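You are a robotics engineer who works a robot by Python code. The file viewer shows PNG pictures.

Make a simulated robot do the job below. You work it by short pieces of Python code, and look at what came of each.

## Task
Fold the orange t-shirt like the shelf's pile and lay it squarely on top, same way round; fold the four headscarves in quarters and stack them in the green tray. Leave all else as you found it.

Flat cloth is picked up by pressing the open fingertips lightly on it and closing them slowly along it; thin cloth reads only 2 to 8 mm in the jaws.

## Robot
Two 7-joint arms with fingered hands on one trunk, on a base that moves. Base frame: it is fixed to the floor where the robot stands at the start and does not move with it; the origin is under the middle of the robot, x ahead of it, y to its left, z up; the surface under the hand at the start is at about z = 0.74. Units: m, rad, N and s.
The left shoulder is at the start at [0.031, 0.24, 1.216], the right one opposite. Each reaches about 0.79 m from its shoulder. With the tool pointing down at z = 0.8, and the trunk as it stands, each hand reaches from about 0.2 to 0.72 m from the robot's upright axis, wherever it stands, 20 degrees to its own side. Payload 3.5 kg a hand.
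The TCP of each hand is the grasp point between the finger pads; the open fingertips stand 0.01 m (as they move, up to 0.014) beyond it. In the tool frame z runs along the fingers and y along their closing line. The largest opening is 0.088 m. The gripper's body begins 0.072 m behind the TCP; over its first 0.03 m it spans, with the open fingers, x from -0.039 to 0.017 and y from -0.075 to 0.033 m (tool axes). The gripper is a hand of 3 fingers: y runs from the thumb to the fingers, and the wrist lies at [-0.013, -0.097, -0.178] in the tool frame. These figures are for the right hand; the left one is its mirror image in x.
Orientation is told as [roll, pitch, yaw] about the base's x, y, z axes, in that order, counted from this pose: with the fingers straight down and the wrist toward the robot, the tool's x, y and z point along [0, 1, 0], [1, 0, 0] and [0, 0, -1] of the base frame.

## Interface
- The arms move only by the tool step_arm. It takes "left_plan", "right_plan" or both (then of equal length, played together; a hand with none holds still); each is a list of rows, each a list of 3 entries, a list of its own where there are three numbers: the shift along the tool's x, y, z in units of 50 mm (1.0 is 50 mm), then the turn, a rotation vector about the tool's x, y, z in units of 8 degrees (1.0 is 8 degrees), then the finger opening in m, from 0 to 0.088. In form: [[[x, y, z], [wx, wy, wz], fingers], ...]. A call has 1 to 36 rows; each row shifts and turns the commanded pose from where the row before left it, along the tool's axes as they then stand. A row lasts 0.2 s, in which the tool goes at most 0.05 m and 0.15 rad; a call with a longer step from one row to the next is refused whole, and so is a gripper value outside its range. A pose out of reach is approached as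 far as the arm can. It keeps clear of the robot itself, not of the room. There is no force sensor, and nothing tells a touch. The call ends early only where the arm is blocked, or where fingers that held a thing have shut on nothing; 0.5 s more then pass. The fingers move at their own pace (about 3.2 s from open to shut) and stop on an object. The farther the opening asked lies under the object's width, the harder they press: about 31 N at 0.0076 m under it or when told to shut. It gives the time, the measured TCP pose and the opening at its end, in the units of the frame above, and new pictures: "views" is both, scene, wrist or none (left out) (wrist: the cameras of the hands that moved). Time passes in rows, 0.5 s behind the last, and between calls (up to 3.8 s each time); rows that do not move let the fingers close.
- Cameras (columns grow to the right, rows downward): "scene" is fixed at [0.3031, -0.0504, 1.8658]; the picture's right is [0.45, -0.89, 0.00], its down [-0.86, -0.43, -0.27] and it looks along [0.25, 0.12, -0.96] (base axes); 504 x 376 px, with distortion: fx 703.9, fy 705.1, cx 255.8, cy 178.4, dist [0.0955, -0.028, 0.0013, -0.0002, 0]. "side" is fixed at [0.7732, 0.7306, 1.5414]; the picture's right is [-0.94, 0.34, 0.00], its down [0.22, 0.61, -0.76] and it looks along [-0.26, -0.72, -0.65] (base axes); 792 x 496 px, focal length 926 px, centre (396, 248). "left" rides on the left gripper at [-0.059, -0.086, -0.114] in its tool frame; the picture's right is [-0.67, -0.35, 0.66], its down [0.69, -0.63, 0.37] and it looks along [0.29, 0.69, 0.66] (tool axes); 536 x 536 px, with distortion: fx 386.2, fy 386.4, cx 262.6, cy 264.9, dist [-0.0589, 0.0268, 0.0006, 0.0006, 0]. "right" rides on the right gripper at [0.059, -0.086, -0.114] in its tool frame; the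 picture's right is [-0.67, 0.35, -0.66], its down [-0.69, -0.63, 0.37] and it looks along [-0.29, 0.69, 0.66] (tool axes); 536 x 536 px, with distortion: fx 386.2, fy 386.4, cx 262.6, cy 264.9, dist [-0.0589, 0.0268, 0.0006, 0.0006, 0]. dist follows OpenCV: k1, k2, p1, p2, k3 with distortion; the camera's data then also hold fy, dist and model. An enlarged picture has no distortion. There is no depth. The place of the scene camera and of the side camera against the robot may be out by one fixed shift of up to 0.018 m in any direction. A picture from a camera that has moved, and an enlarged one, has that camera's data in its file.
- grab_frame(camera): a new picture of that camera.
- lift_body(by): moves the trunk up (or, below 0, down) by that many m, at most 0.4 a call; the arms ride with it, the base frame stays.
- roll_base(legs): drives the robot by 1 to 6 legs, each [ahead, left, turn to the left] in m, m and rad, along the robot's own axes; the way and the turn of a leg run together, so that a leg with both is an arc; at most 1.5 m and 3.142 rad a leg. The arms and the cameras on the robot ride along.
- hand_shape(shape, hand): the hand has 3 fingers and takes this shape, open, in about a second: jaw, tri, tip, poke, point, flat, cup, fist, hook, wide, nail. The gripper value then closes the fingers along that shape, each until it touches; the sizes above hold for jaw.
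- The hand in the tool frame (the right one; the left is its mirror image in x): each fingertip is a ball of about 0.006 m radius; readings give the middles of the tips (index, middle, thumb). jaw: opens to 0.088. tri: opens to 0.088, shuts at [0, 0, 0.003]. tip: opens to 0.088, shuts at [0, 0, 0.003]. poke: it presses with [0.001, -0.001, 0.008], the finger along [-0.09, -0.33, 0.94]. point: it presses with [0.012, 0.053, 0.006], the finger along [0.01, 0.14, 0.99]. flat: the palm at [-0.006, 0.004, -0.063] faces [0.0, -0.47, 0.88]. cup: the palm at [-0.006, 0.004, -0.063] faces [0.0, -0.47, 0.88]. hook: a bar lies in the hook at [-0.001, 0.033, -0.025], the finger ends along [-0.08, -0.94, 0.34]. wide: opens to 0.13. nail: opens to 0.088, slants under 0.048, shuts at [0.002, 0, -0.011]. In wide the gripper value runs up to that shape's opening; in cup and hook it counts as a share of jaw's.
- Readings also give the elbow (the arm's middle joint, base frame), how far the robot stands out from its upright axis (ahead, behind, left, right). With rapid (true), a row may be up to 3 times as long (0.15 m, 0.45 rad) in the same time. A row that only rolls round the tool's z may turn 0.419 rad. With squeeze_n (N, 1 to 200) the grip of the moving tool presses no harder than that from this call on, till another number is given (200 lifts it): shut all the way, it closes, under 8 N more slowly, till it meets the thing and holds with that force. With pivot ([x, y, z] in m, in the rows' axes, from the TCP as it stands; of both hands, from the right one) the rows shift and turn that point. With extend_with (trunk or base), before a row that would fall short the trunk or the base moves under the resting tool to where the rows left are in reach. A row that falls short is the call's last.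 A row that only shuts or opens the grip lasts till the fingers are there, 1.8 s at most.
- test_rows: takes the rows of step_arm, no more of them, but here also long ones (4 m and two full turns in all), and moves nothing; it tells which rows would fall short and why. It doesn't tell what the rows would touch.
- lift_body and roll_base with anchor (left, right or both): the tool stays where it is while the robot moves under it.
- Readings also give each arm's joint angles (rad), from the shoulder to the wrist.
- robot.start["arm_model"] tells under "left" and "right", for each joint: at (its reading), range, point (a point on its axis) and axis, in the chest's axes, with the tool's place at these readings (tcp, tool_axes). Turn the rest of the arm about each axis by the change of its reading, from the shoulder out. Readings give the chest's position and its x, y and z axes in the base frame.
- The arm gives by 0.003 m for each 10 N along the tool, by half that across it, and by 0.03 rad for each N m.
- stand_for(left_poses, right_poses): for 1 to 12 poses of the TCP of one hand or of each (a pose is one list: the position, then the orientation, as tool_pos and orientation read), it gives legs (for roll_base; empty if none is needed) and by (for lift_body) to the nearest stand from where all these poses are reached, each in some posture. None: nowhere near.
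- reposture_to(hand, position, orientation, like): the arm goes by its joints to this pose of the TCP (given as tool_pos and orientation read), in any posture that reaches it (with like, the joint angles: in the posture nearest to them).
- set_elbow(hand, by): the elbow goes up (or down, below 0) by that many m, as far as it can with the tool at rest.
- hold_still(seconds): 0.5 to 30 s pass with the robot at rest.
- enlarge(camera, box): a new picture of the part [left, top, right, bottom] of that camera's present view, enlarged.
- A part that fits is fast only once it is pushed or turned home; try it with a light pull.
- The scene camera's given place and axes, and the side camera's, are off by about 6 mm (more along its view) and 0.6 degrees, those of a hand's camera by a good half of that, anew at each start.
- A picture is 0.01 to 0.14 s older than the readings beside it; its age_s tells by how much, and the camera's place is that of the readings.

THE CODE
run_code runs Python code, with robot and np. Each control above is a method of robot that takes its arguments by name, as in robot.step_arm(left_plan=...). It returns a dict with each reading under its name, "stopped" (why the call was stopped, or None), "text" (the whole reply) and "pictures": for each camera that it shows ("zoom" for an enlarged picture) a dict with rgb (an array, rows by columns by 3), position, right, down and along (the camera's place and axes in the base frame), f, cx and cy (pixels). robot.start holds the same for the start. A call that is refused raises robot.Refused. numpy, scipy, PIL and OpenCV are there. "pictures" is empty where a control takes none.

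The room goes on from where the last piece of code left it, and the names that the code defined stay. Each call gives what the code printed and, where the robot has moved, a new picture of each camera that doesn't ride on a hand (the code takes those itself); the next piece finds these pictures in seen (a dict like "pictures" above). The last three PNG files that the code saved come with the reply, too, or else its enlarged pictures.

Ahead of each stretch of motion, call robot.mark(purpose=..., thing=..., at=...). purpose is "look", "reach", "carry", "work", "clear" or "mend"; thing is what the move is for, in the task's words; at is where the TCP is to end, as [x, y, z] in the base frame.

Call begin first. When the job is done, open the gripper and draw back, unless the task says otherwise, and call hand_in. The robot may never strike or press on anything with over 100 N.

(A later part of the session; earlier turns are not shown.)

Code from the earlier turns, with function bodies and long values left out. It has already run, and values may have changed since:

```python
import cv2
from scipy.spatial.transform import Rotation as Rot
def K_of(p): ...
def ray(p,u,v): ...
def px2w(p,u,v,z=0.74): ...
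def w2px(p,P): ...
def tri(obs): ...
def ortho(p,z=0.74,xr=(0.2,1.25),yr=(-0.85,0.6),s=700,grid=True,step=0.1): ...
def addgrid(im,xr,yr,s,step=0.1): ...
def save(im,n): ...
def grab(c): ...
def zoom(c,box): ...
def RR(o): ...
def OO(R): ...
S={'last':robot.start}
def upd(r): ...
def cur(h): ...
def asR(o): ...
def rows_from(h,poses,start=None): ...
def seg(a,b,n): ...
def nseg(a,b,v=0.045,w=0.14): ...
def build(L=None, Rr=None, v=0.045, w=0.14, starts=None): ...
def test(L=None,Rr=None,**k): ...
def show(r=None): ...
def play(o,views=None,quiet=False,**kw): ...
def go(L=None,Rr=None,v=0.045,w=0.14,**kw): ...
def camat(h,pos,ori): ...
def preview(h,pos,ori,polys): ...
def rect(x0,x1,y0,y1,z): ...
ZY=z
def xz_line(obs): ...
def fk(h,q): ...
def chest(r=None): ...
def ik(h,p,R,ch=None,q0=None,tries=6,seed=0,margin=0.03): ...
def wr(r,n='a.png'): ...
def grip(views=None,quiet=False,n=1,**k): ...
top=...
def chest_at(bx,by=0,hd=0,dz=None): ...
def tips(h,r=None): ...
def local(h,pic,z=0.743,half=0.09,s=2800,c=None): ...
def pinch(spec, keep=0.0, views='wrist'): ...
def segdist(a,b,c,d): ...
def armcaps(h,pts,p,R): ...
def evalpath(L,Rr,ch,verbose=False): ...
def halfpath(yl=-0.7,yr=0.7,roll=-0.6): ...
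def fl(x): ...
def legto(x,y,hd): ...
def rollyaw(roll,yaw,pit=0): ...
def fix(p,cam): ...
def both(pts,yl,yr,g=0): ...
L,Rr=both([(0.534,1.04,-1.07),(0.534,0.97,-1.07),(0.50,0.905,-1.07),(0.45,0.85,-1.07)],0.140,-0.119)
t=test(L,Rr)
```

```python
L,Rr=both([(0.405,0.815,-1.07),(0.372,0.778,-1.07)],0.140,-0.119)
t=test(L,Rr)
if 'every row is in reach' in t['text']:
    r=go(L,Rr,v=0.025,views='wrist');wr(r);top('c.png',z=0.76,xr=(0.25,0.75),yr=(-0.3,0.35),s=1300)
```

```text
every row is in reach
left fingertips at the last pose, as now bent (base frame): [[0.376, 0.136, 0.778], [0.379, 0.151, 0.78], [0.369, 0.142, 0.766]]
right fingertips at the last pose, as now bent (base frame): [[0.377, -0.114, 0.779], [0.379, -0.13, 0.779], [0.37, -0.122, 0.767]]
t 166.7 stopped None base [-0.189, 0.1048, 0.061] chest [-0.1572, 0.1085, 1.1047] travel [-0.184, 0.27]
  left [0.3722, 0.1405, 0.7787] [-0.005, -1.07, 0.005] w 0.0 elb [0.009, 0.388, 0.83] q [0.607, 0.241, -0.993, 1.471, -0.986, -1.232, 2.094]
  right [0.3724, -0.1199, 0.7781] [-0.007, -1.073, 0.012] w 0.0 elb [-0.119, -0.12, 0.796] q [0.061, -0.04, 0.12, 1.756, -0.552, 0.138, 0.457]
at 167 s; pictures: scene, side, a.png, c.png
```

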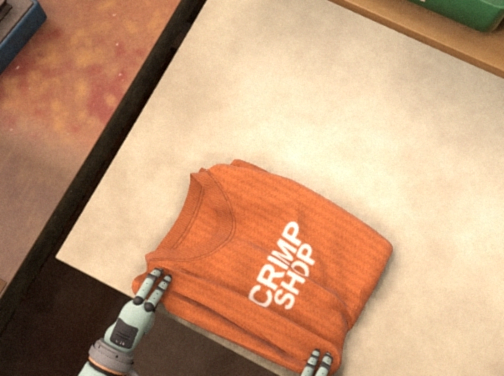

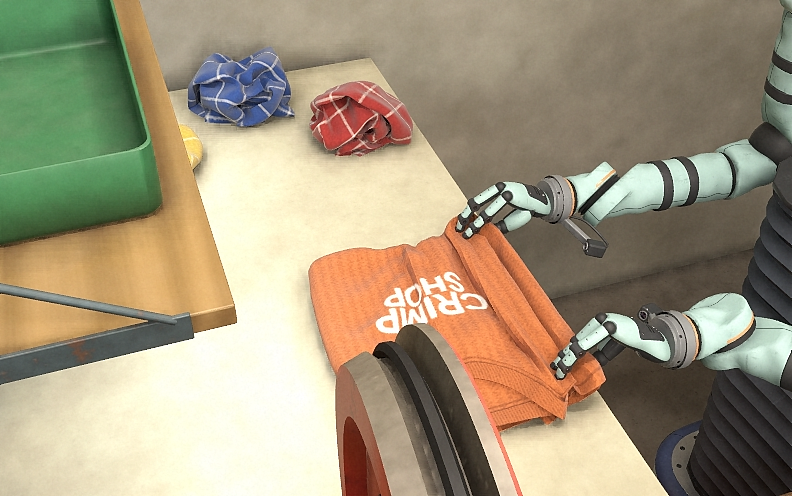

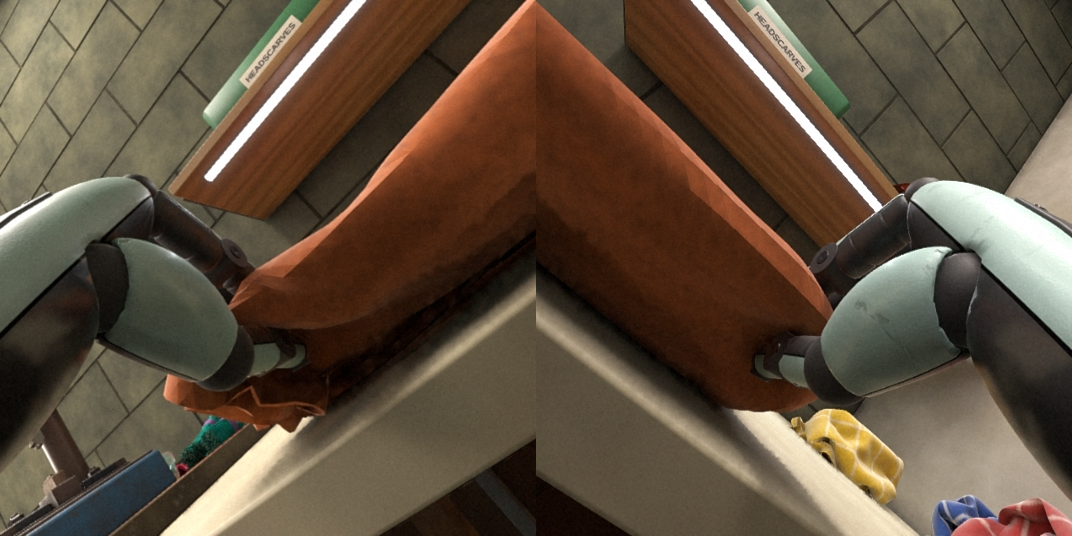

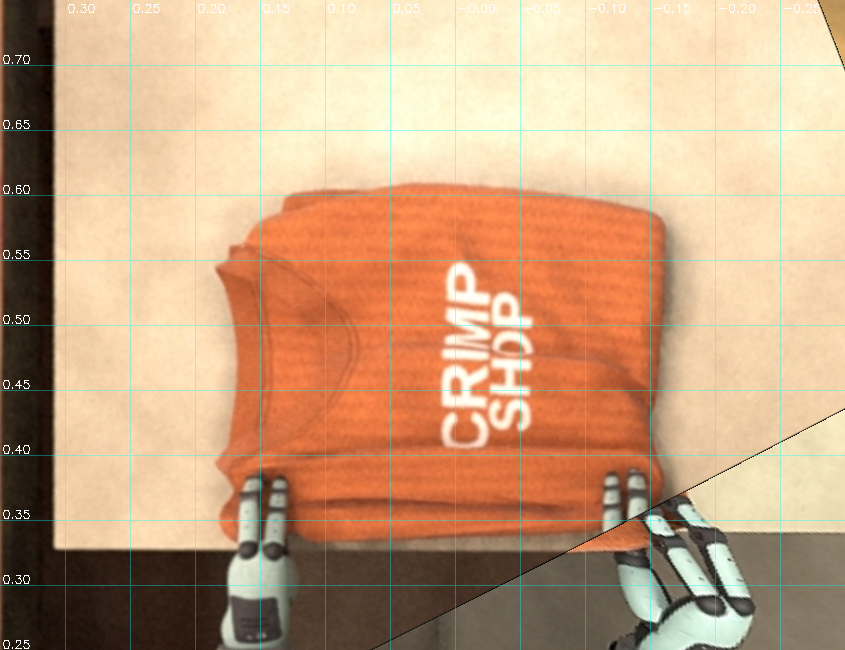

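```python
robot.mark(purpose='carry',thing="the orange t-shirt to the shelf's pile",at=[0.772,-0.41,1.195])
L,Rr=both([(0.42,0.86,-1.07),(0.455,0.97,-1.07),(0.45,1.12,-1.07)],0.140,-0.119)
t=test(L,Rr)
if 'every row is in reach' in t['text']:
    r=go(L,Rr,v=0.035)
    r=upd(robot.lift_body(by=0.265));show(r);print(r['chest axes'],r['stands out'])
    traj=[(0.91,1.507,-1.07),(0.934,1.457,-1.07),(0.934,1.387,-1.07),(0.90,1.322,-1.07),(0.85,1.267,-1.07),(0.805,1.232,-1.07),(0.772,1.195,-1.07)]
    L,Rr=both(traj,-0.282,-0.541)
    for b in [(0.16,-0.30,-0.08),(0.16,-0.32,-0.08),(0.16,-0.33,-0.06)]:
        print(b);evalpath(L,Rr,chest_at(*b),True)
```

```text
every row is in reach
left fingertips at the last pose, as now bent (base frame): [[0.453, 0.133, 1.12], [0.456, 0.148, 1.122], [0.446, 0.138, 1.108]]
right fingertips at the last pose, as now bent (base frame): [[0.455, -0.114, 1.121], [0.457, -0.13, 1.121], [0.447, -0.122, 1.109]]
t 170.1 stopped None base [-0.1891, 0.1048, 0.061] chest [-0.1561, 0.1082, 1.105] travel [-0.184, 0.27]
  left [0.4493, 0.1374, 1.1199] [0.017, -1.066, -0.019] w 0.0 elb [0.143, 0.356, 0.949] q [1.155, 0.223, -0.55, 1.808, -0.077, -1.433, 1.26]
  right [0.4495, -0.12, 1.1196] [0.005, -1.072, -0.005] w 0.0 elb [0.101, -0.209, 0.885] q [0.763, 0.415, 0.101, 2.126, 0.311, -1.192, 0.674]
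t 174.2 stopped None base [-0.1891, 0.1048, 0.061] chest [-0.2142, 0.1043, 1.3748] travel [-0.449, 0.005]
  left [0.4505, 0.1367, 1.3837] [0.016, -1.072, -0.019] w 0.0 elb [0.049, 0.255, 1.203] q [0.89, -0.22, -0.141, 1.529, -0.408, -0.899, 0.726]
  right [0.4508, -0.1203, 1.3829] [0.007, -1.072, -0.007] w 0.0 elb [0.06, -0.166, 1.168] q [0.674, 0.232, 0.134, 1.866, 0.23, -0.969, 0.44]
[[0.9983, 0.0581, -0.0031], [-0.0581, 0.9983, 0.001], [0.0031, -0.0009, 1.0]] [0.65, 0.26, 0.31, 0.34]
(0.16, -0.3, -0.08)
(np.float64(0.0), np.float64(0.0), np.float64(0.091)) [ 0.49 -0.17  1.34] [ 0.47 -0.58  1.35] [ 1.39 -0.    0.11  0.97 -0.39 -0.81  0.78] [ 1.33  0.3   0.03  0.96  0.26 -0.65  0.36]
(np.float64(0.0), np.float64(0.0), np.float64(0.091)) [ 0.49 -0.16  1.34] [ 0.47 -0.57  1.34] [ 1.36  0.01  0.08  0.83 -0.56 -0.66  0.92] [ 1.31  0.28  0.01  0.81  0.17 -0.45  0.35]
(np.float64(0.0), np.float64(0.0), np.float64(0.091)) [ 0.48 -0.16  1.29] [ 0.46 -0.57  1.3 ] [ 1.22 -0.03  0.05  0.86 -0.74 -0.59  1.06] [ 1.18  0.23  0.03  0.84  0.06 -0.33  0.36]
(np.float64(0.0), np.float64(0.0), np.float64(0.091)) [ 0.45 -0.16  1.23] [ 0.43 -0.57  1.23] [ 0.99 -0.09  0.    1.09 -0.8  -0.59  1.06] [ 0.94  0.18  0.04  1.1   0.01 -0.35  0.36]
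(np.float64(0.0), np.float64(0.0), np.float64(0.091)) [ 0.4  -0.15  1.17] [ 0.38 -0.57  1.17] [ 0.74 -0.15 -0.07  1.32 -0.86 -0.6   1.04] [ 0.7   0.14  0.02  1.35 -0.01 -0.37  0.35]
(np.float64(0.0), np.float64(0.0), np.float64(0.091)) [ 0.36 -0.15  1.13] [ 0.33 -0.57  1.13] [ 0.55 -0.2  -0.15  1.48 -0.92 -0.59  1.04] [ 0.52  0.12 -0.01  1.54 -0.02 -0.38  0.34]
(np.float64(0.0), np.float64(0.0), np.float64(0.091)) [ 0.32 -0.15  1.11] [ 0.3  -0.57  1.11] [ 0.4  -0.22 -0.2   1.55 -1.07 -0.55  1.13] [ 0.39  0.1  -0.03  1.62 -0.05 -0.32  0.32]
(0.16, -0.32, -0.08)
(np.float64(0.0), np.float64(0.0), np.float64(0.091)) [ 0.5  -0.18  1.34] [ 0.47 -0.58  1.35] [ 1.36  0.02  0.12  1.02 -0.32 -0.82  0.72] [ 1.34  0.26  0.04  0.97  0.19 -0.66  0.41]
(np.float64(0.0), np.float64(0.0), np.float64(0.091)) [ 0.5  -0.17  1.33] [ 0.47 -0.58  1.34] [ 1.32  0.03  0.1   0.9  -0.48 -0.67  0.83] [ 1.32  0.24  0.02  0.81  0.09 -0.46  0.41]
(np.float64(0.0), np.float64(0.0), np.float64(0.091)) [ 0.48 -0.17  1.28] [ 0.46 -0.58  1.3 ] [ 1.19 -0.01  0.07  0.92 -0.66 -0.58  0.95] [ 1.19  0.19  0.04  0.85 -0.04 -0.34  0.43]
(np.float64(0.0), np.float64(0.0), np.float64(0.091)) [ 0.45 -0.17  1.22] [ 0.43 -0.58  1.23] [ 0.96 -0.07  0.03  1.14 -0.73 -0.57  0.96] [ 0.95  0.14  0.04  1.1  -0.08 -0.36  0.42]
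(np.float64(0.0), np.float64(0.0), np.float64(0.091)) [ 0.4  -0.17  1.16] [ 0.38 -0.58  1.17] [ 0.71 -0.14 -0.04  1.37 -0.79 -0.57  0.95] [ 0.71  0.1   0.01  1.35 -0.1  -0.38  0.41]
(np.float64(0.0), np.float64(0.0), np.float64(0.091)) [ 0.35 -0.17  1.13] [ 0.34 -0.58  1.13] [ 0.52 -0.18 -0.11  1.53 -0.85 -0.56  0.94] [ 0.53  0.08 -0.02  1.54 -0.11 -0.39  0.4 ]
(np.float64(0.0), np.float64(0.0), np.float64(0.091)) [ 0.31 -0.17  1.11] [ 0.3  -0.58  1.11] [ 0.37 -0.22 -0.15  1.59 -1.01 -0.49  1.02] [ 0.39  0.05 -0.04  1.62 -0.15 -0.33  0.38]
(0.16, -0.33, -0.06)
(np.float64(0.0), np.float64(0.0), np.float64(0.091)) [ 0.49 -0.18  1.34] [ 0.48 -0.59  1.34] [ 1.37  0.03  0.11  1.01 -0.3  -0.81  0.71] [ 1.32  0.25  0.05  1.    0.17 -0.69  0.42]
(np.float64(0.0), np.float64(0.0), np.float64(0.091)) [ 0.49 -0.18  1.33] [ 0.47 -0.58  1.33] [ 1.33  0.03  0.09  0.88 -0.47 -0.65  0.82] [ 1.3   0.23  0.04  0.86  0.06 -0.49  0.43]
(np.float64(0.0), np.float64(0.0), np.float64(0.091)) [ 0.48 -0.17  1.29] [ 0.46 -0.58  1.29] [ 1.19 -0.01  0.07  0.91 -0.64 -0.56  0.94] [ 1.16  0.19  0.05  0.89 -0.07 -0.38  0.45]
(np.float64(0.0), np.float64(0.0), np.float64(0.091)) [ 0.45 -0.17  1.22] [ 0.43 -0.58  1.22] [ 0.96 -0.07  0.03  1.13 -0.71 -0.55  0.94] [ 0.93  0.13  0.04  1.13 -0.11 -0.39  0.45]
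(np.float64(0.0), np.float64(0.0), np.float64(0.091)) [ 0.4  -0.17  1.16] [ 0.38 -0.58  1.16] [ 0.72 -0.14 -0.04  1.36 -0.77 -0.55  0.92] [ 0.7   0.09  0.01  1.38 -0.13 -0.4   0.44]
(np.float64(0.0), np.float64(0.0), np.float64(0.091)) [ 0.35 -0.17  1.13] [ 0.34 -0.58  1.13] [ 0.53 -0.18 -0.11  1.52 -0.82 -0.54  0.91] [ 0.52  0.06 -0.02  1.56 -0.14 -0.41  0.42]
(np.float64(0.0), np.float64(0.0), np.float64(0.091)) [ 0.31 -0.18  1.11] [ 0.3  -0.58  1.1 ] [ 0.37 -0.22 -0.15  1.59 -0.97 -0.47  0.98] [ 0.37  0.04 -0.04  1.64 -0.19 -0.34  0.41]
at 175 s; pictures: scene, side
```

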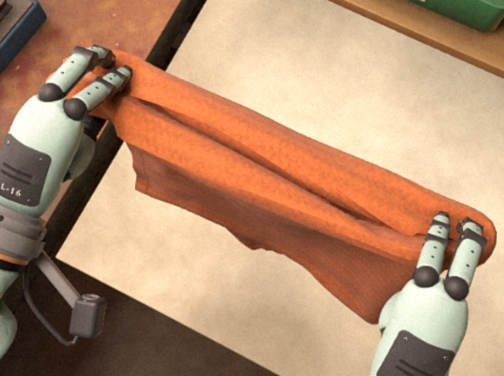

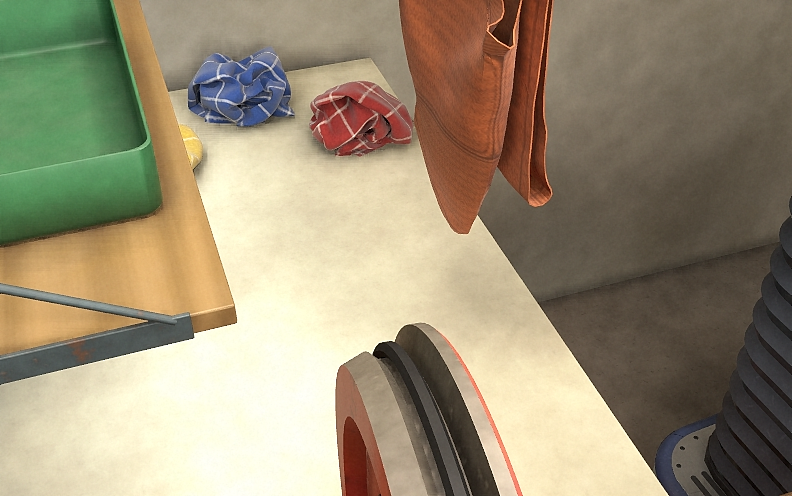

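```python
def ride(w,bf):
    # pose that, riding with the base to stand bf, becomes w
    b=S['last']['robot x, y, heading'];Rz=lambda a:Rot.from_euler('z',a).as_matrix()
    M=Rz(b[2]-bf[2]);return (M@(np.array(w[0])-np.array([bf[0],bf[1],0]))+np.array([b[0],b[1],0]),M@asR(w[1]),w[2])
def legs_to(pts):
    b0=list(S['last']['robot x, y, heading']);out=[]
    for x,y,hd in pts:
        d=np.array([x-b0[0],y-b0[1]]);dh=hd-b0[2];a=b0[2]+dh/2;k=1 if abs(dh)<1e-3 else (dh/2)/np.sin(dh/2)
        out.append([float(k*(d[0]*np.cos(a)+d[1]*np.sin(a))),float(k*(-d[0]*np.sin(a)+d[1]*np.cos(a))),float(dh)]);b0=[x,y,hd]
    return out
BF=(0.145,-0.29,-0.08)
L=[ride(((0.785,-0.282,1.507),(0,-1.07,0),0),BF)];Rr=[ride(((0.785,-0.541,1.507),(0,-1.07,0),0),BF)]
t=test(L,Rr)
if 'every row is in reach' in t['text']:
    r=go(L,Rr,v=0.03);print(r['stands out'])
    if r['stands out'][3]<0.36:
        r=upd(robot.roll_base(legs=legs_to([(0.0,-0.285,-0.08)])));show(r);print(r['stands out'])
        save(np.hstack([grab('left')['rgb'],grab('right')['rgb']]),'a.png')
```

```text
every row is in reach
left fingertips at the last pose, as now bent (base frame): [[0.447, 0.199, 1.508], [0.448, 0.215, 1.509], [0.439, 0.203, 1.496]]
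right fingertips at the last pose, as now bent (base frame): [[0.483, -0.047, 1.509], [0.487, -0.062, 1.509], [0.476, -0.056, 1.498]]
t 177.0 stopped None base [-0.189, 0.1048, 0.061] chest [-0.2137, 0.1053, 1.3748] travel [-0.449, 0.005]
  left [0.443, 0.2035, 1.5079] [-0.003, -1.07, 0.145] w 0.0 elb [0.115, 0.335, 1.296] q [1.206, 0.152, -0.286, 1.574, -0.005, -1.414, 1.051]
  right [0.4791, -0.0533, 1.5088] [-0.003, -1.066, 0.147] w 0.0 elb [0.132, -0.142, 1.269] q [1.065, 0.271, 0.12, 1.642, 0.421, -1.15, 0.447]
[0.67, 0.26, 0.3, 0.32]
t 180.4 stopped None base [-0.0008, -0.2652, -0.095] chest [-0.027, -0.2667, 1.3748] travel [-0.449, 0.005]
  left [0.6367, -0.2667, 1.5072] [0.0, -1.068, -0.007] w 0.0 elb [0.331, -0.086, 1.296] q [1.204, 0.152, -0.286, 1.576, -0.005, -1.415, 1.051]
  right [0.6346, -0.5266, 1.5079] [-0.002, -1.066, -0.005] w 0.0 elb [0.277, -0.561, 1.269] q [1.065, 0.271, 0.12, 1.642, 0.422, -1.15, 0.445]
[0.67, 0.26, 0.3, 0.32]
at 182 s; pictures: scene, side, a.png
```

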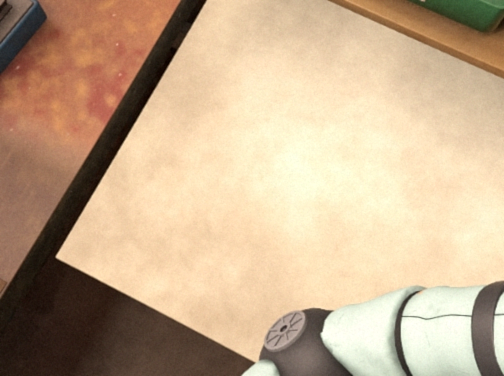

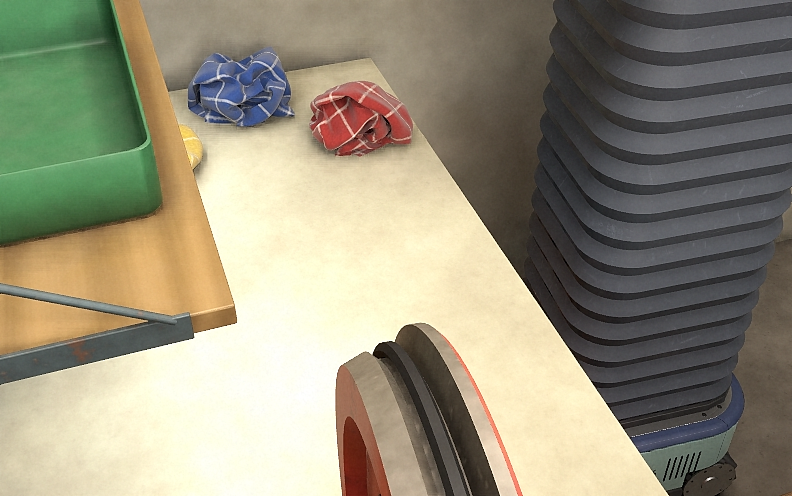

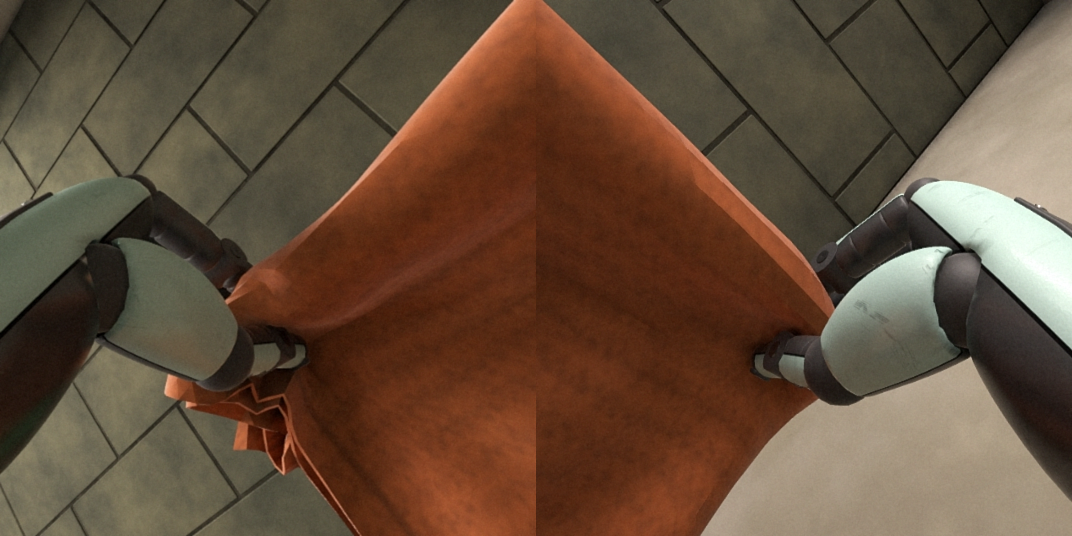

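```python
r=upd(robot.roll_base(legs=legs_to([(0.145,-0.283,-0.08)])));show(r);print(r['stands out'])
L,Rr=both(traj[:3],-0.282,-0.541)
t=test(*both(traj,-0.282,-0.541))
if 'every row is in reach' in t['text'] and not r['stopped']:
    r=go(L,Rr,v=0.03,views='wrist');wr(r);print(r['stands out'])
```

```text
t 184.6 stopped None base [0.1391, -0.2852, -0.088] chest [0.1188, -0.2828, 1.3748] travel [-0.449, 0.005]
  left [0.7825, -0.2778, 1.506] [-0.002, -1.066, 0.002] w 0.0 elb [0.473, -0.101, 1.296] q [1.204, 0.152, -0.284, 1.578, -0.005, -1.417, 1.049]
  right [0.7822, -0.5378, 1.5071] [-0.004, -1.065, 0.005] w 0.0 elb [0.422, -0.576, 1.269] q [1.065, 0.271, 0.12, 1.644, 0.422, -1.15, 0.447]
[0.68, 0.24, 0.3, 0.32]
every row is in reach
left fingertips at the last pose, as now bent (base frame): [[0.773, -0.287, 1.196], [0.777, -0.272, 1.198], [0.767, -0.282, 1.184]]
right fingertips at the last pose, as now bent (base frame): [[0.775, -0.534, 1.197], [0.777, -0.55, 1.197], [0.767, -0.542, 1.185]]
t 188.5 stopped None base [0.1389, -0.2852, -0.088] chest [0.1159, -0.2824, 1.3752] travel [-0.449, 0.005]
  left [0.9314, -0.281, 1.3884] [-0.005, -1.068, 0.005] w 0.0 elb [0.48, -0.121, 1.346] q [1.384, 0.157, -0.51, 0.634, -0.52, -0.705, 1.559]
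  right [0.9321, -0.5411, 1.3885] [0.004, -1.07, -0.002] w 0.0 elb [0.444, -0.555, 1.329] q [1.272, 0.264, 0.028, 0.641, 0.147, -0.202, 0.227]
[0.83, 0.24, 0.3, 0.31]
at 189 s; pictures: scene, side, a.png
```

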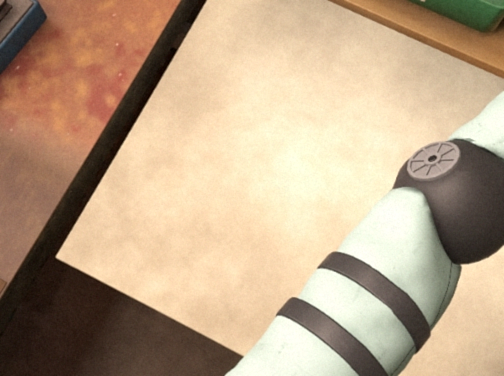

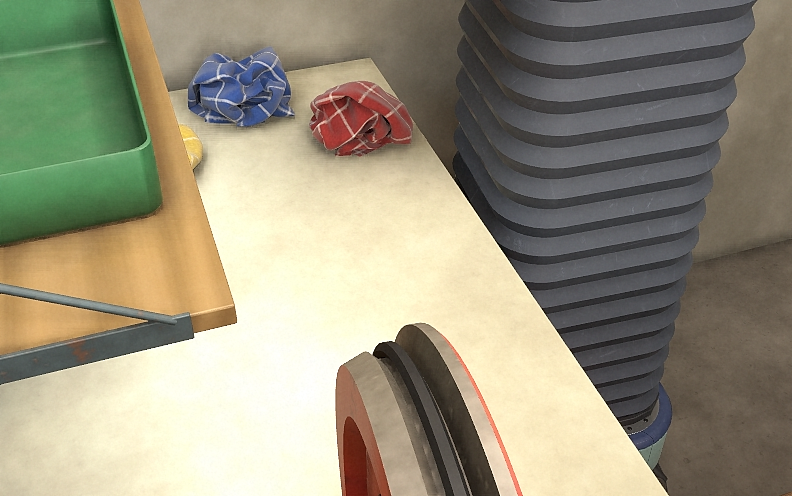

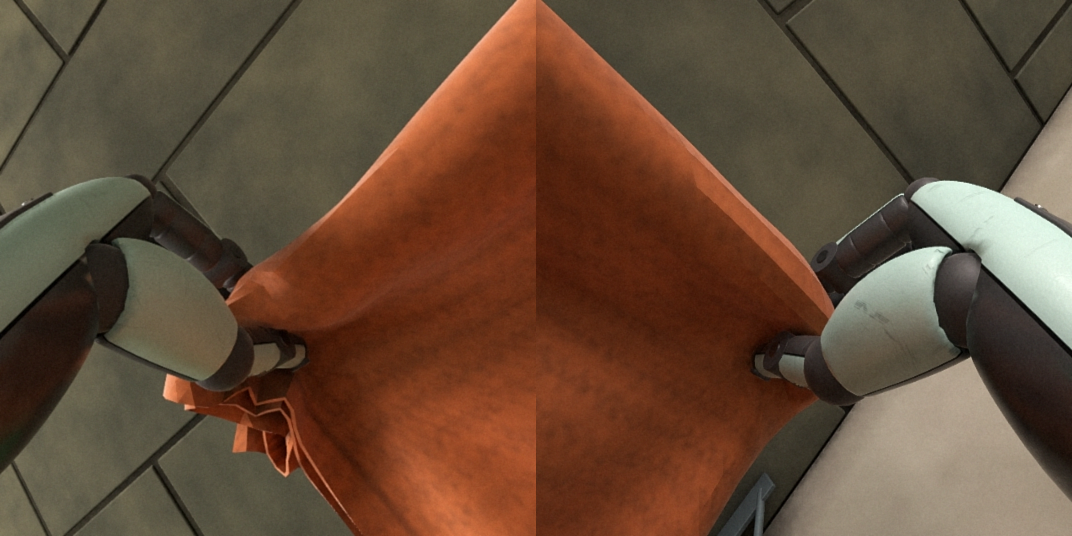

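```python
L,Rr=both(traj[3:6],-0.282,-0.541)
r=go(L,Rr,v=0.03,views='wrist');wr(r);print(r['stands out'])
```

```text
t 191.9 stopped None base [0.1389, -0.2852, -0.088] chest [0.1137, -0.282, 1.3749] travel [-0.449, 0.005]
  left [0.8046, -0.2816, 1.2322] [0.005, -1.073, -0.005] w 0.0 elb [0.41, -0.059, 1.181] q [0.782, 0.183, -0.623, 1.361, -0.641, -1.033, 1.621]
  right [0.8031, -0.5402, 1.2318] [0.002, -1.07, 0.0] w 0.0 elb [0.326, -0.56, 1.142] q [0.581, 0.127, 0.037, 1.438, 0.084, -0.326, 0.218]
[0.7, 0.24, 0.32, 0.31]
at 192 s; pictures: scene, side, a.png
```

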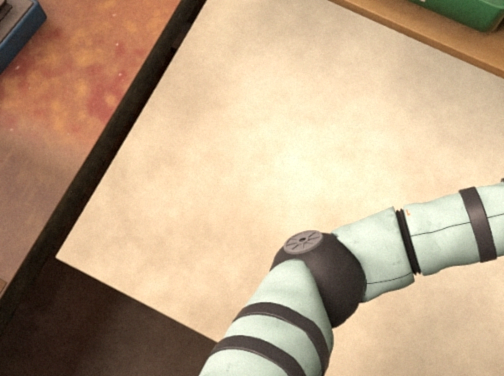

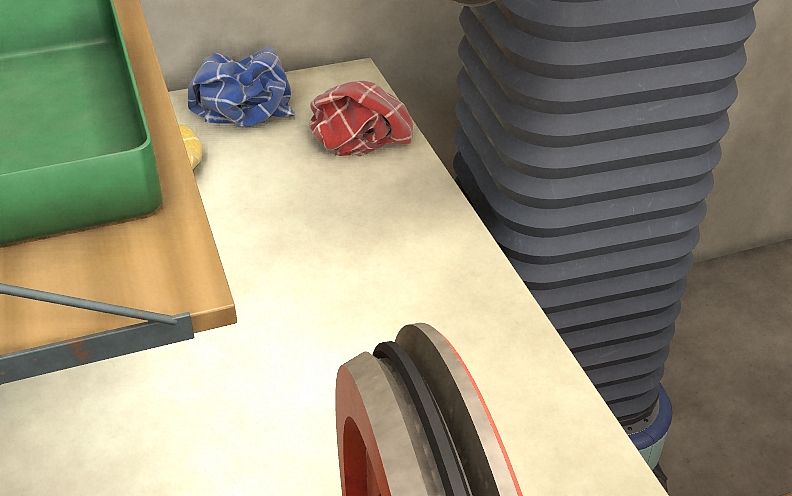

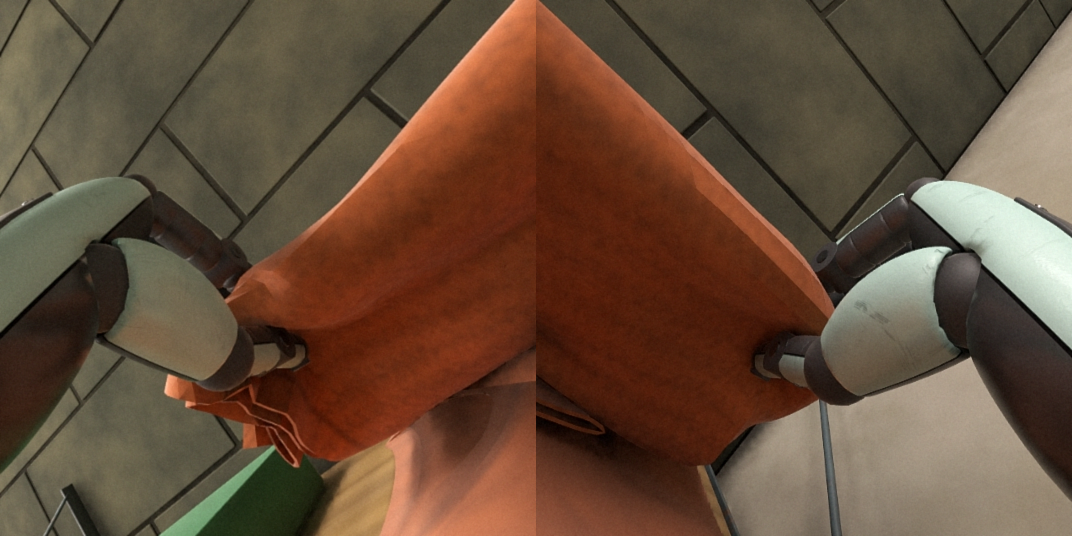

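```python
L,Rr=both([(0.770,1.195,-1.07)],-0.282,-0.541)
r=go(L,Rr,v=0.02,views='wrist');wr(r,'b.png')
robot.mark(purpose='clear',thing="the orange t-shirt on the pile",at=[0.66,-0.41,1.20])
o={}
for h,y in (('left',-0.282),('right',-0.541)):
    a=((0.766,y,1.197),RR((0,-1.07,0)),0.03);b=((0.715,y,1.192),RR((0,-1.07,0)),0.035);c=((0.675,y,1.205),RR((0,-1.0,0)),0.035)
    o[h]=seg(cur(h),a,6)+seg(a,b,4)+seg(b,c,2)
r=play(o,views='wrist');wr(r);print(r['stands out']);PP=r['pictures']
```

```text
t 193.3 stopped None base [0.1389, -0.2852, -0.088] chest [0.1141, -0.2821, 1.3749] travel [-0.449, 0.005]
  left [0.7711, -0.2831, 1.1948] [0.005, -1.073, -0.004] w 0.0 elb [0.382, -0.053, 1.153] q [0.66, 0.171, -0.661, 1.44, -0.735, -1.063, 1.669]
  right [0.7704, -0.5411, 1.1944] [0.002, -1.07, 0.002] w 0.0 elb [0.289, -0.559, 1.117] q [0.442, 0.113, 0.012, 1.529, 0.063, -0.271, 0.199]
t 196.8 stopped None base [0.1389, -0.2852, -0.088] chest [0.1114, -0.2823, 1.3748] travel [-0.449, 0.005]
  left [0.6745, -0.2817, 1.2055] [-0.007, -1.0, 0.004] w 0.0348 elb [0.33, -0.041, 1.116] q [0.457, 0.161, -0.702, 1.854, -0.576, -1.274, 1.442]
  right [0.6739, -0.5406, 1.2053] [-0.012, -1.007, 0.005] w 0.0348 elb [0.216, -0.568, 1.088] q [0.194, 0.138, -0.042, 1.974, 0.134, -0.581, 0.302]
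[0.58, 0.24, 0.32, 0.33]
at 197 s; pictures: scene, side, b.png, a.png
```

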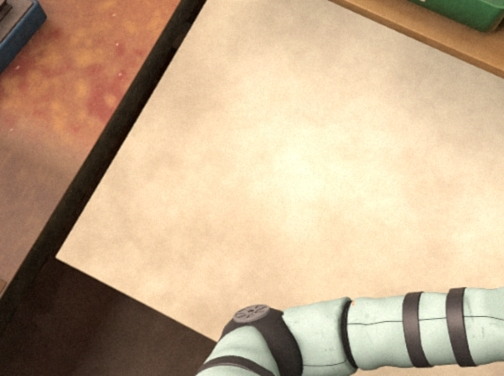

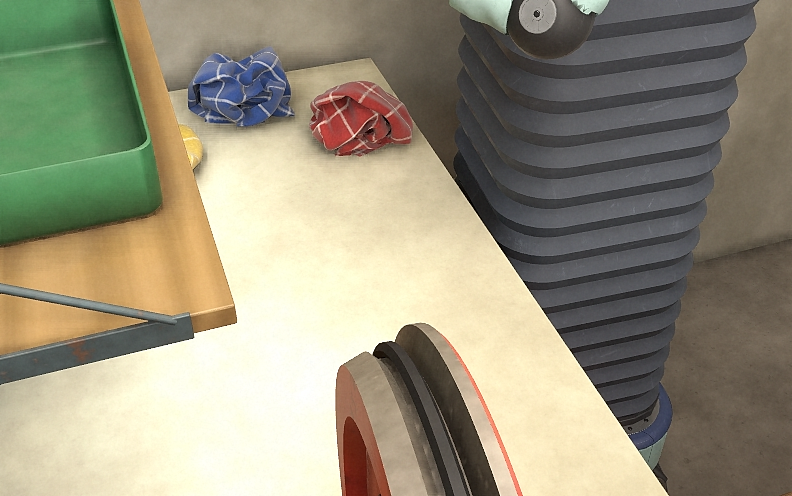

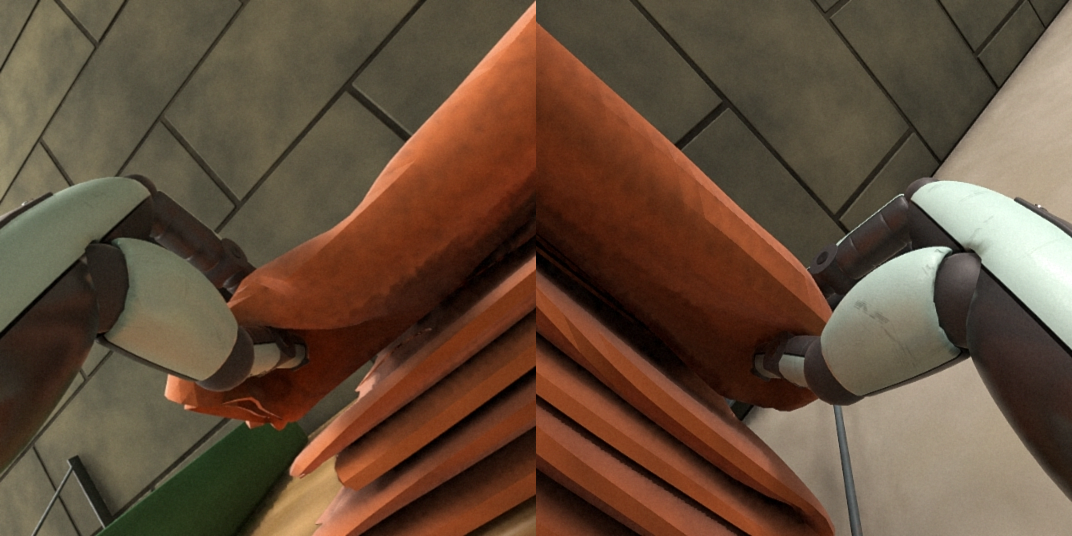

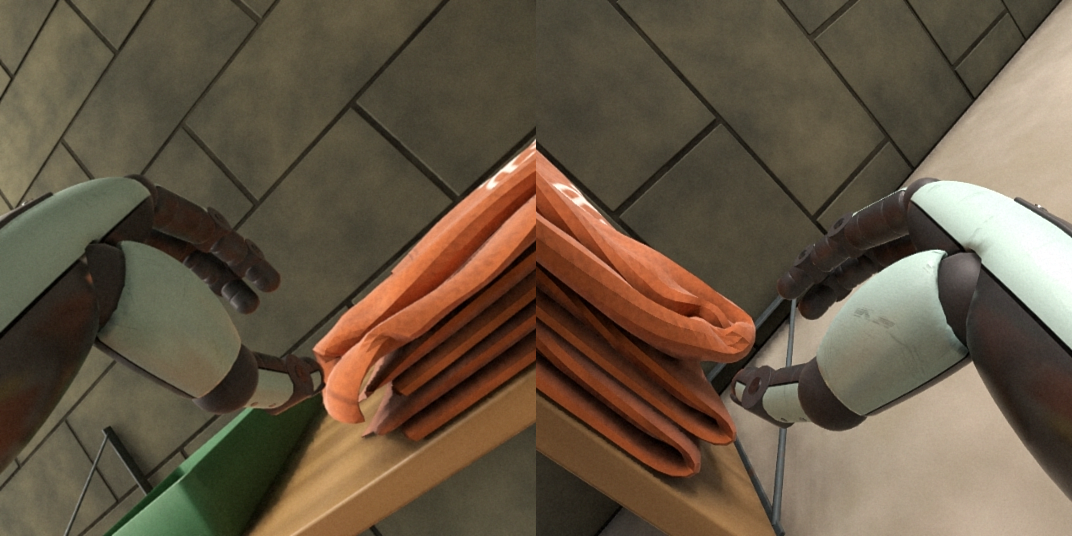

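```python
polys=[rect(0.733,1.008,-0.587,-0.235,1.18)]
cands=[((0.68,-0.42,1.42),(0,-0.1,0.25)),((0.70,-0.40,1.45),(0,0.1,0.2)),((0.72,-0.38,1.46),(0,0.2,0.15)),((0.66,-0.38,1.42),(0,-0.1,0.1))]
ims=[preview('left',p,o,polys) for p,o in cands]
save(np.vstack([np.hstack(ims[:2]),np.hstack(ims[2:])])[::2,::2],'a.png')
for p,o in cands: test([(p,o,0.035)])
```

```text
every row is in reach
left fingertips at the last pose, as now bent (base frame): [[0.705, -0.419, 1.418], [0.701, -0.404, 1.418], [0.658, -0.426, 1.415]]
left hand would fall short: row 8 (row 8: the arm would meet the robot's body; short by 0.021 m and 0.087 rad; no clear posture reaches the last pose from here; it does with the base 0.1 m ahead and 0.0 to the left; it does with the tool turned by [0.105, -0.506, 0.0] rad about the base axes; with extend_with the robot looks for a place from which the rows are in reach)
left fingertips at the last pose, as now bent (base frame): [[0.724, -0.4, 1.444], [0.721, -0.385, 1.444], [0.678, -0.405, 1.449]]
left hand would fall short: row 9 (row 9: the arm is stretched; short by 0.024 m and 0.105 rad; no clear posture reaches the last pose from here; it does with the base 0.1 m ahead and 0.0 to the left; it does with the tool turned by [0.087, -0.524, 0.0] rad about the base axes; with extend_with the robot looks for a place from which the rows are in reach)
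left fingertips at the last pose, as now bent (base frame): [[0.744, -0.381, 1.452], [0.741, -0.366, 1.452], [0.697, -0.383, 1.462]]
every row is in reach
left fingertips at the last pose, as now bent (base frame): [[0.685, -0.383, 1.418], [0.683, -0.368, 1.418], [0.638, -0.382, 1.415]]
at 197 s; pictures: scene, side, a.png
```

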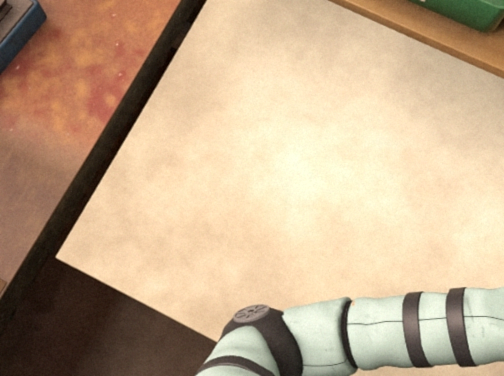

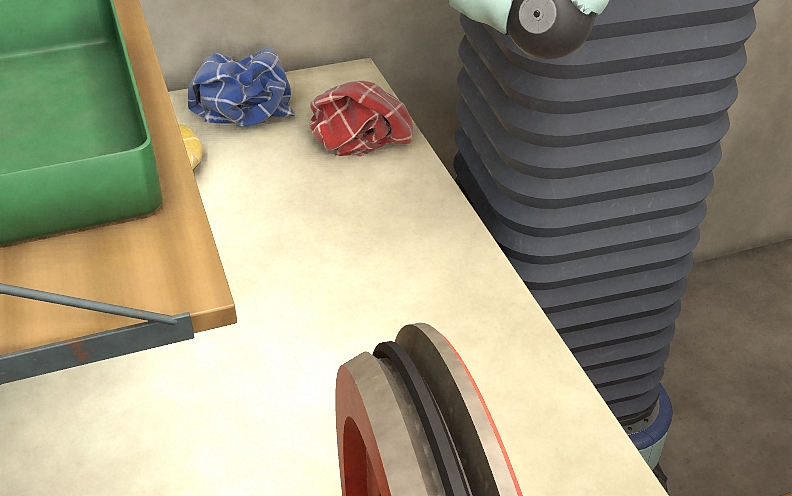

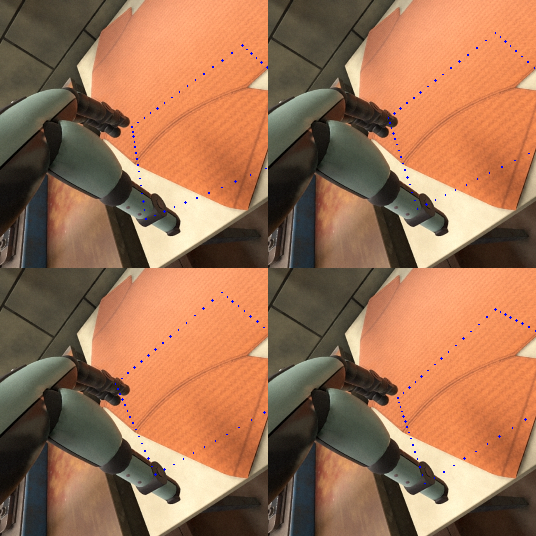

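```python
robot.mark(purpose='look',thing="the orange t-shirt on the pile",at=[0.67,-0.42,1.41])
r=go([((0.67,-0.42,1.41),(0,-0.15,0.2),0.035)],views='wrist');V5=r['pictures']['left'];save(V5['rgb'],'b.png')
im=ortho(V5,1.18,(0.68,1.08),(-0.65,-0.18),1800,True,0.05)
for (x0,y0),(x1,y1) in [((0.733,-0.587),(1.008,-0.235))]:
    cv2.rectangle(im,(int((-0.18-y0)*1800),int((1.08-x0)*1800)),(int((-0.18-y1)*1800),int((1.08-x1)*1800)),(0,0,255),1)
save(im,'a.png');save(zoom('left',(216,50,536,450))['rgb'],'c.png')
```

```text
t 200.2 stopped None base [0.1388, -0.2852, -0.088] chest [0.1131, -0.283, 1.3738] travel [-0.449, 0.005]
  left [0.6709, -0.4199, 1.4098] [-0.002, -0.148, 0.202] w 0.035 elb [0.453, -0.172, 1.489] q [1.915, 0.169, -1.061, 0.969, 1.67, -2.162, 2.096]
  right [0.6743, -0.5409, 1.2053] [-0.014, -1.007, 0.007] w 0.0348 elb [0.216, -0.569, 1.087] q [0.194, 0.14, -0.044, 1.981, 0.134, -0.586, 0.305]
at 200 s; pictures: scene, side, b.png, a.png, c.png
```

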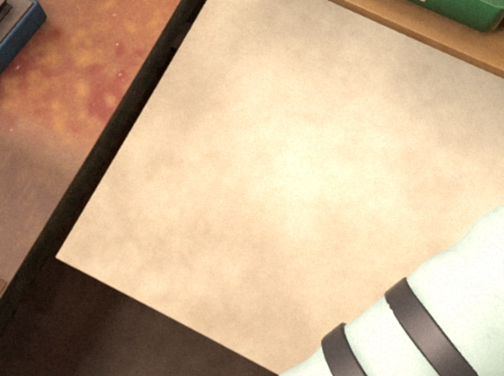

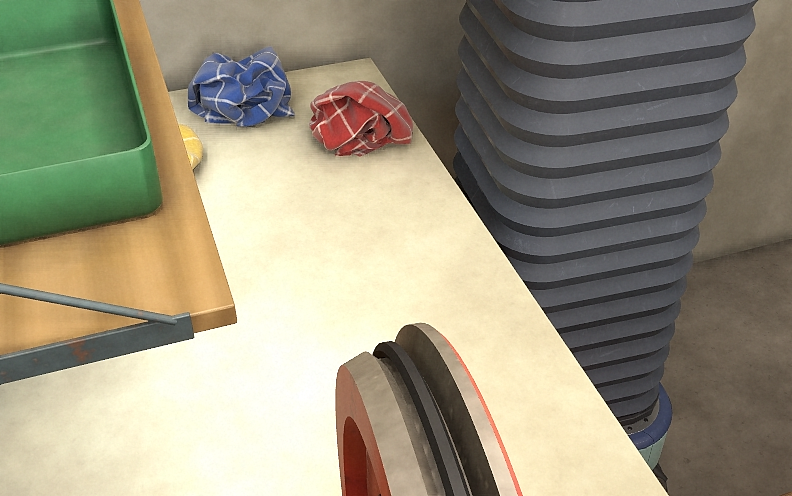

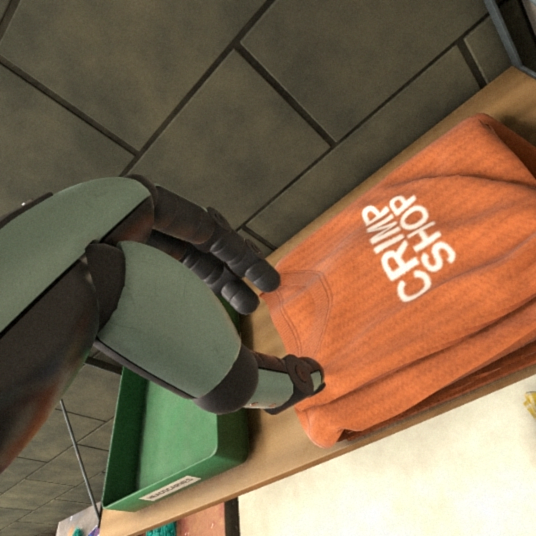

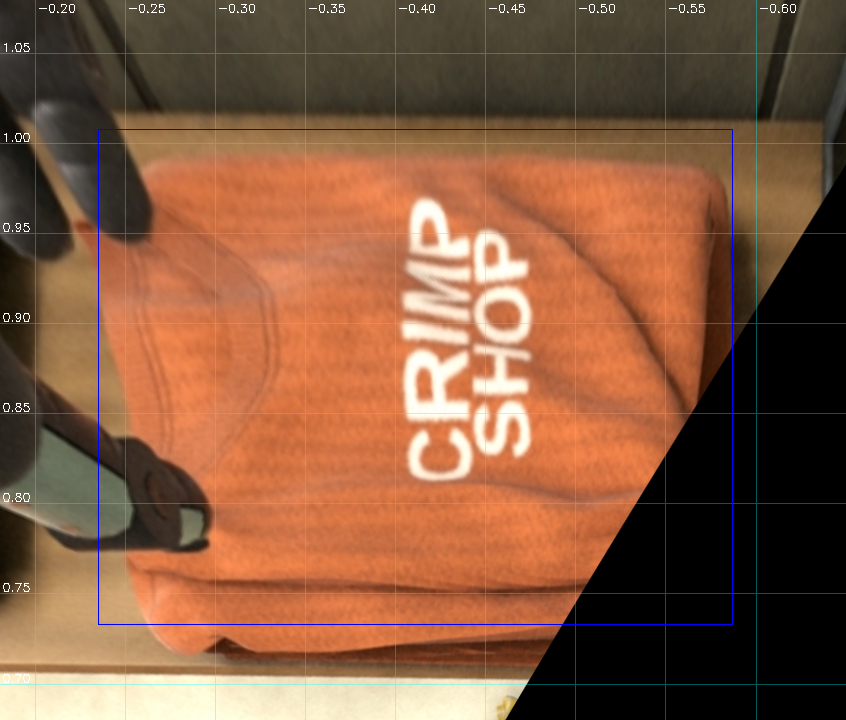

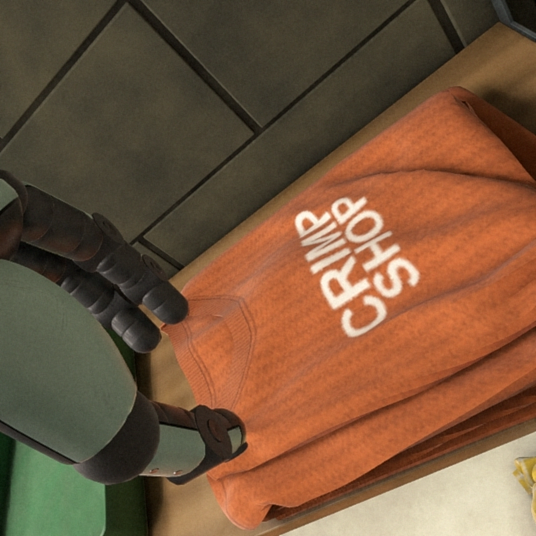

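```python
HR=fix(zoom('side',(296,70,436,160)),'side');save(HR['rgb'],'a.png')
HB=fix(zoom('side',(172,42,312,132)),'side');save(HB['rgb'],'b.png')
save(ZY['rgb'],'c.png')
```

```text
at 200 s; pictures: a.png, b.png, c.png
```

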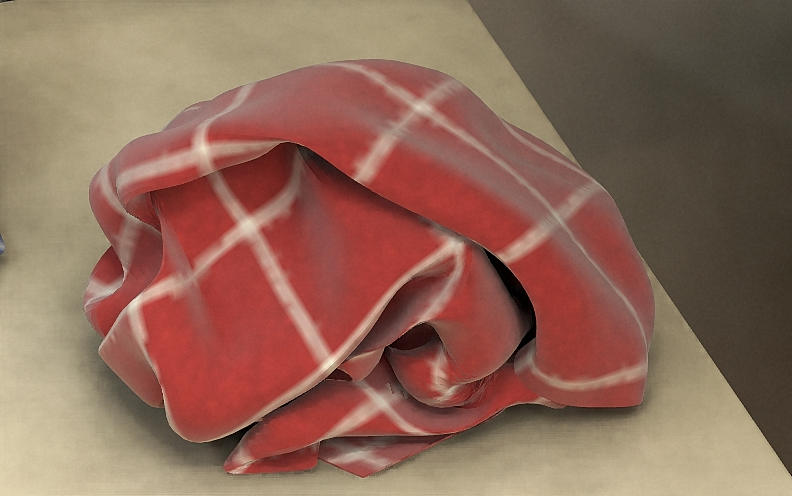

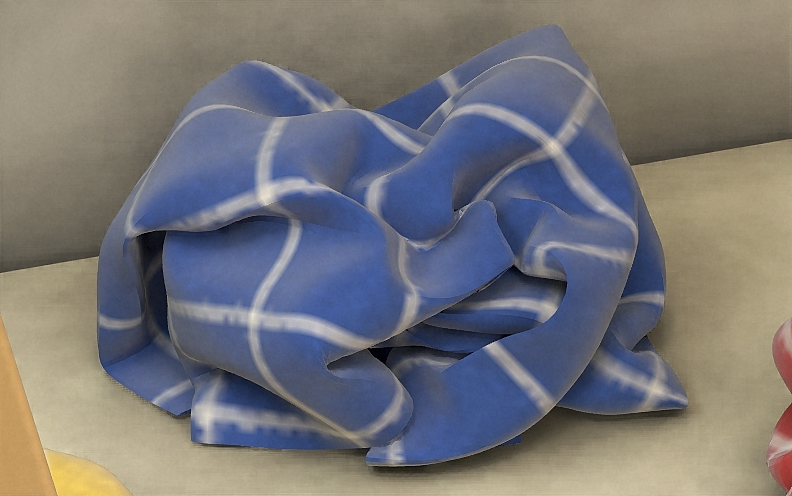

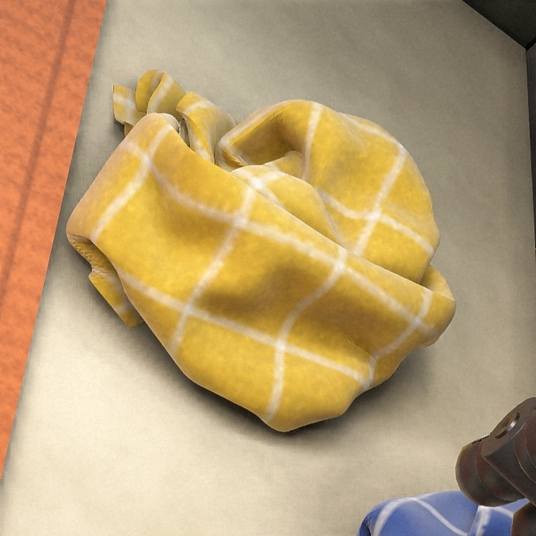

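```python
print(px2w(HR,365,477,0.742),px2w(HR,228,472,0.742),px2w(HR,642,405,0.742))
robot.mark(purpose='reach',thing="the red headscarf's corner",at=[0.45,-0.385,0.76])
r=upd(robot.roll_base(legs=legs_to([(-0.06,-0.08,-0.1)])));show(r);print(r['stands out'])
r=upd(robot.lift_body(by=-0.2));show(r);print(r['stands out'])
```

```text
[ 0.44   -0.3819  0.742 ] [ 0.4747 -0.397   0.742 ] [ 0.3563 -0.3892  0.742 ]
t 202.7 stopped None base [-0.0621, -0.0765, -0.106] chest [-0.0896, -0.0728, 1.3738] travel [-0.448, 0.006]
  left [0.4652, -0.2189, 1.411] [0.0, -0.148, 0.187] w 0.035 elb [0.253, 0.03, 1.489] q [1.916, 0.168, -1.061, 0.963, 1.672, -2.166, 2.094]
  right [0.4674, -0.3396, 1.207] [-0.007, -1.005, -0.014] w 0.0348 elb [0.011, -0.362, 1.088] q [0.194, 0.14, -0.042, 1.983, 0.14, -0.593, 0.309]
[0.58, 0.26, 0.31, 0.33]
t 205.7 stopped None base [-0.062, -0.0765, -0.106] chest [-0.0538, -0.0782, 1.1723] travel [-0.248, 0.206]
  left [0.4664, -0.221, 1.2119] [0.0, -0.148, 0.187] w 0.035 elb [0.289, 0.044, 1.305] q [2.08, 0.279, -1.157, 1.155, 1.866, -2.244, 2.285]
  right [0.468, -0.3414, 1.0073] [-0.004, -1.004, -0.018] w 0.0348 elb [0.019, -0.358, 0.874] q [0.215, 0.122, -0.01, 2.133, 0.182, -0.663, 0.281]
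[0.58, 0.26, 0.3, 0.32]
at 206 s; pictures: scene, side
```

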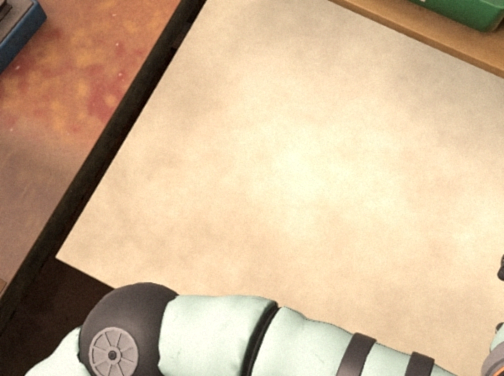

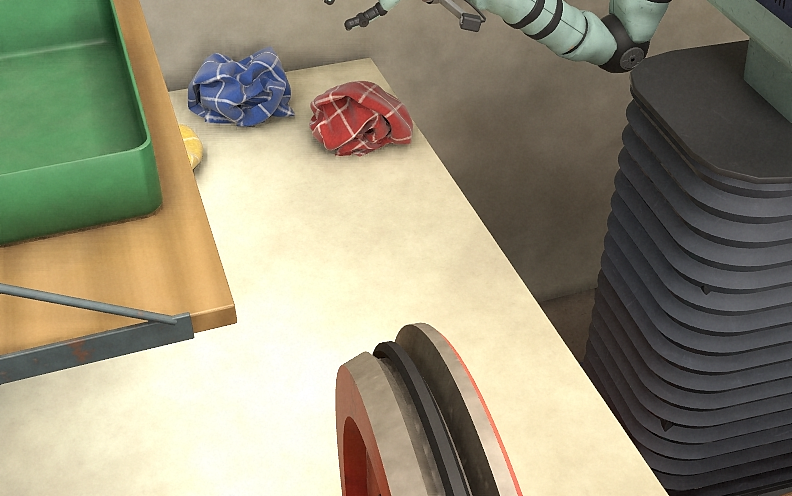

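```python
L=[((0.45,-0.02,1.12),(0,-0.3,0),0.05),((0.42,0.17,0.98),(0,-0.4,-0.3),0.06)]
Rr=[((0.45,-0.345,0.93),(0,-0.5,-0.1),0.04),((0.435,-0.35,0.82),rollyaw(-0.3,-0.2),0.04)]
t=test(L,Rr)
if 'every row is in reach' in t['text']:
    r=go(L,Rr,views='wrist');wr(r,'b.png');C1=r['pictures']['right']
    uv=w2px(C1,[0.44,-0.39,0.745])[0];print(uv)
    C1z=zoom('right',(max(0,uv[0]-110),max(0,uv[1]-110),min(536,uv[0]+110),min(536,uv[1]+110)));save(C1z['rgb'],'a.png')
```

```text
every row is in reach
left fingertips at the last pose, as now bent (base frame): [[0.441, 0.16, 0.983], [0.445, 0.174, 0.983], [0.401, 0.177, 0.966]]
right fingertips at the last pose, as now bent (base frame): [[0.461, -0.35, 0.815], [0.459, -0.364, 0.819], [0.414, -0.346, 0.815]]
t 208.9 stopped None base [-0.062, -0.0765, -0.106] chest [-0.0535, -0.076, 1.1723] travel [-0.248, 0.206]
  left [0.4206, 0.1711, 0.9773] [0.0, -0.401, -0.302] w 0.0578 elb [0.111, 0.441, 1.217] q [0.73, 1.73, -0.962, 2.393, 0.417, -0.777, 1.74]
  right [0.437, -0.3494, 0.8186] [-0.298, -0.063, -0.19] w 0.0394 elb [0.08, -0.379, 0.895] q [0.421, 0.222, -0.271, 1.791, 0.304, -1.784, 0.92]
[179.9927 382.5877]
at 209 s; pictures: scene, side, b.png, a.png
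```

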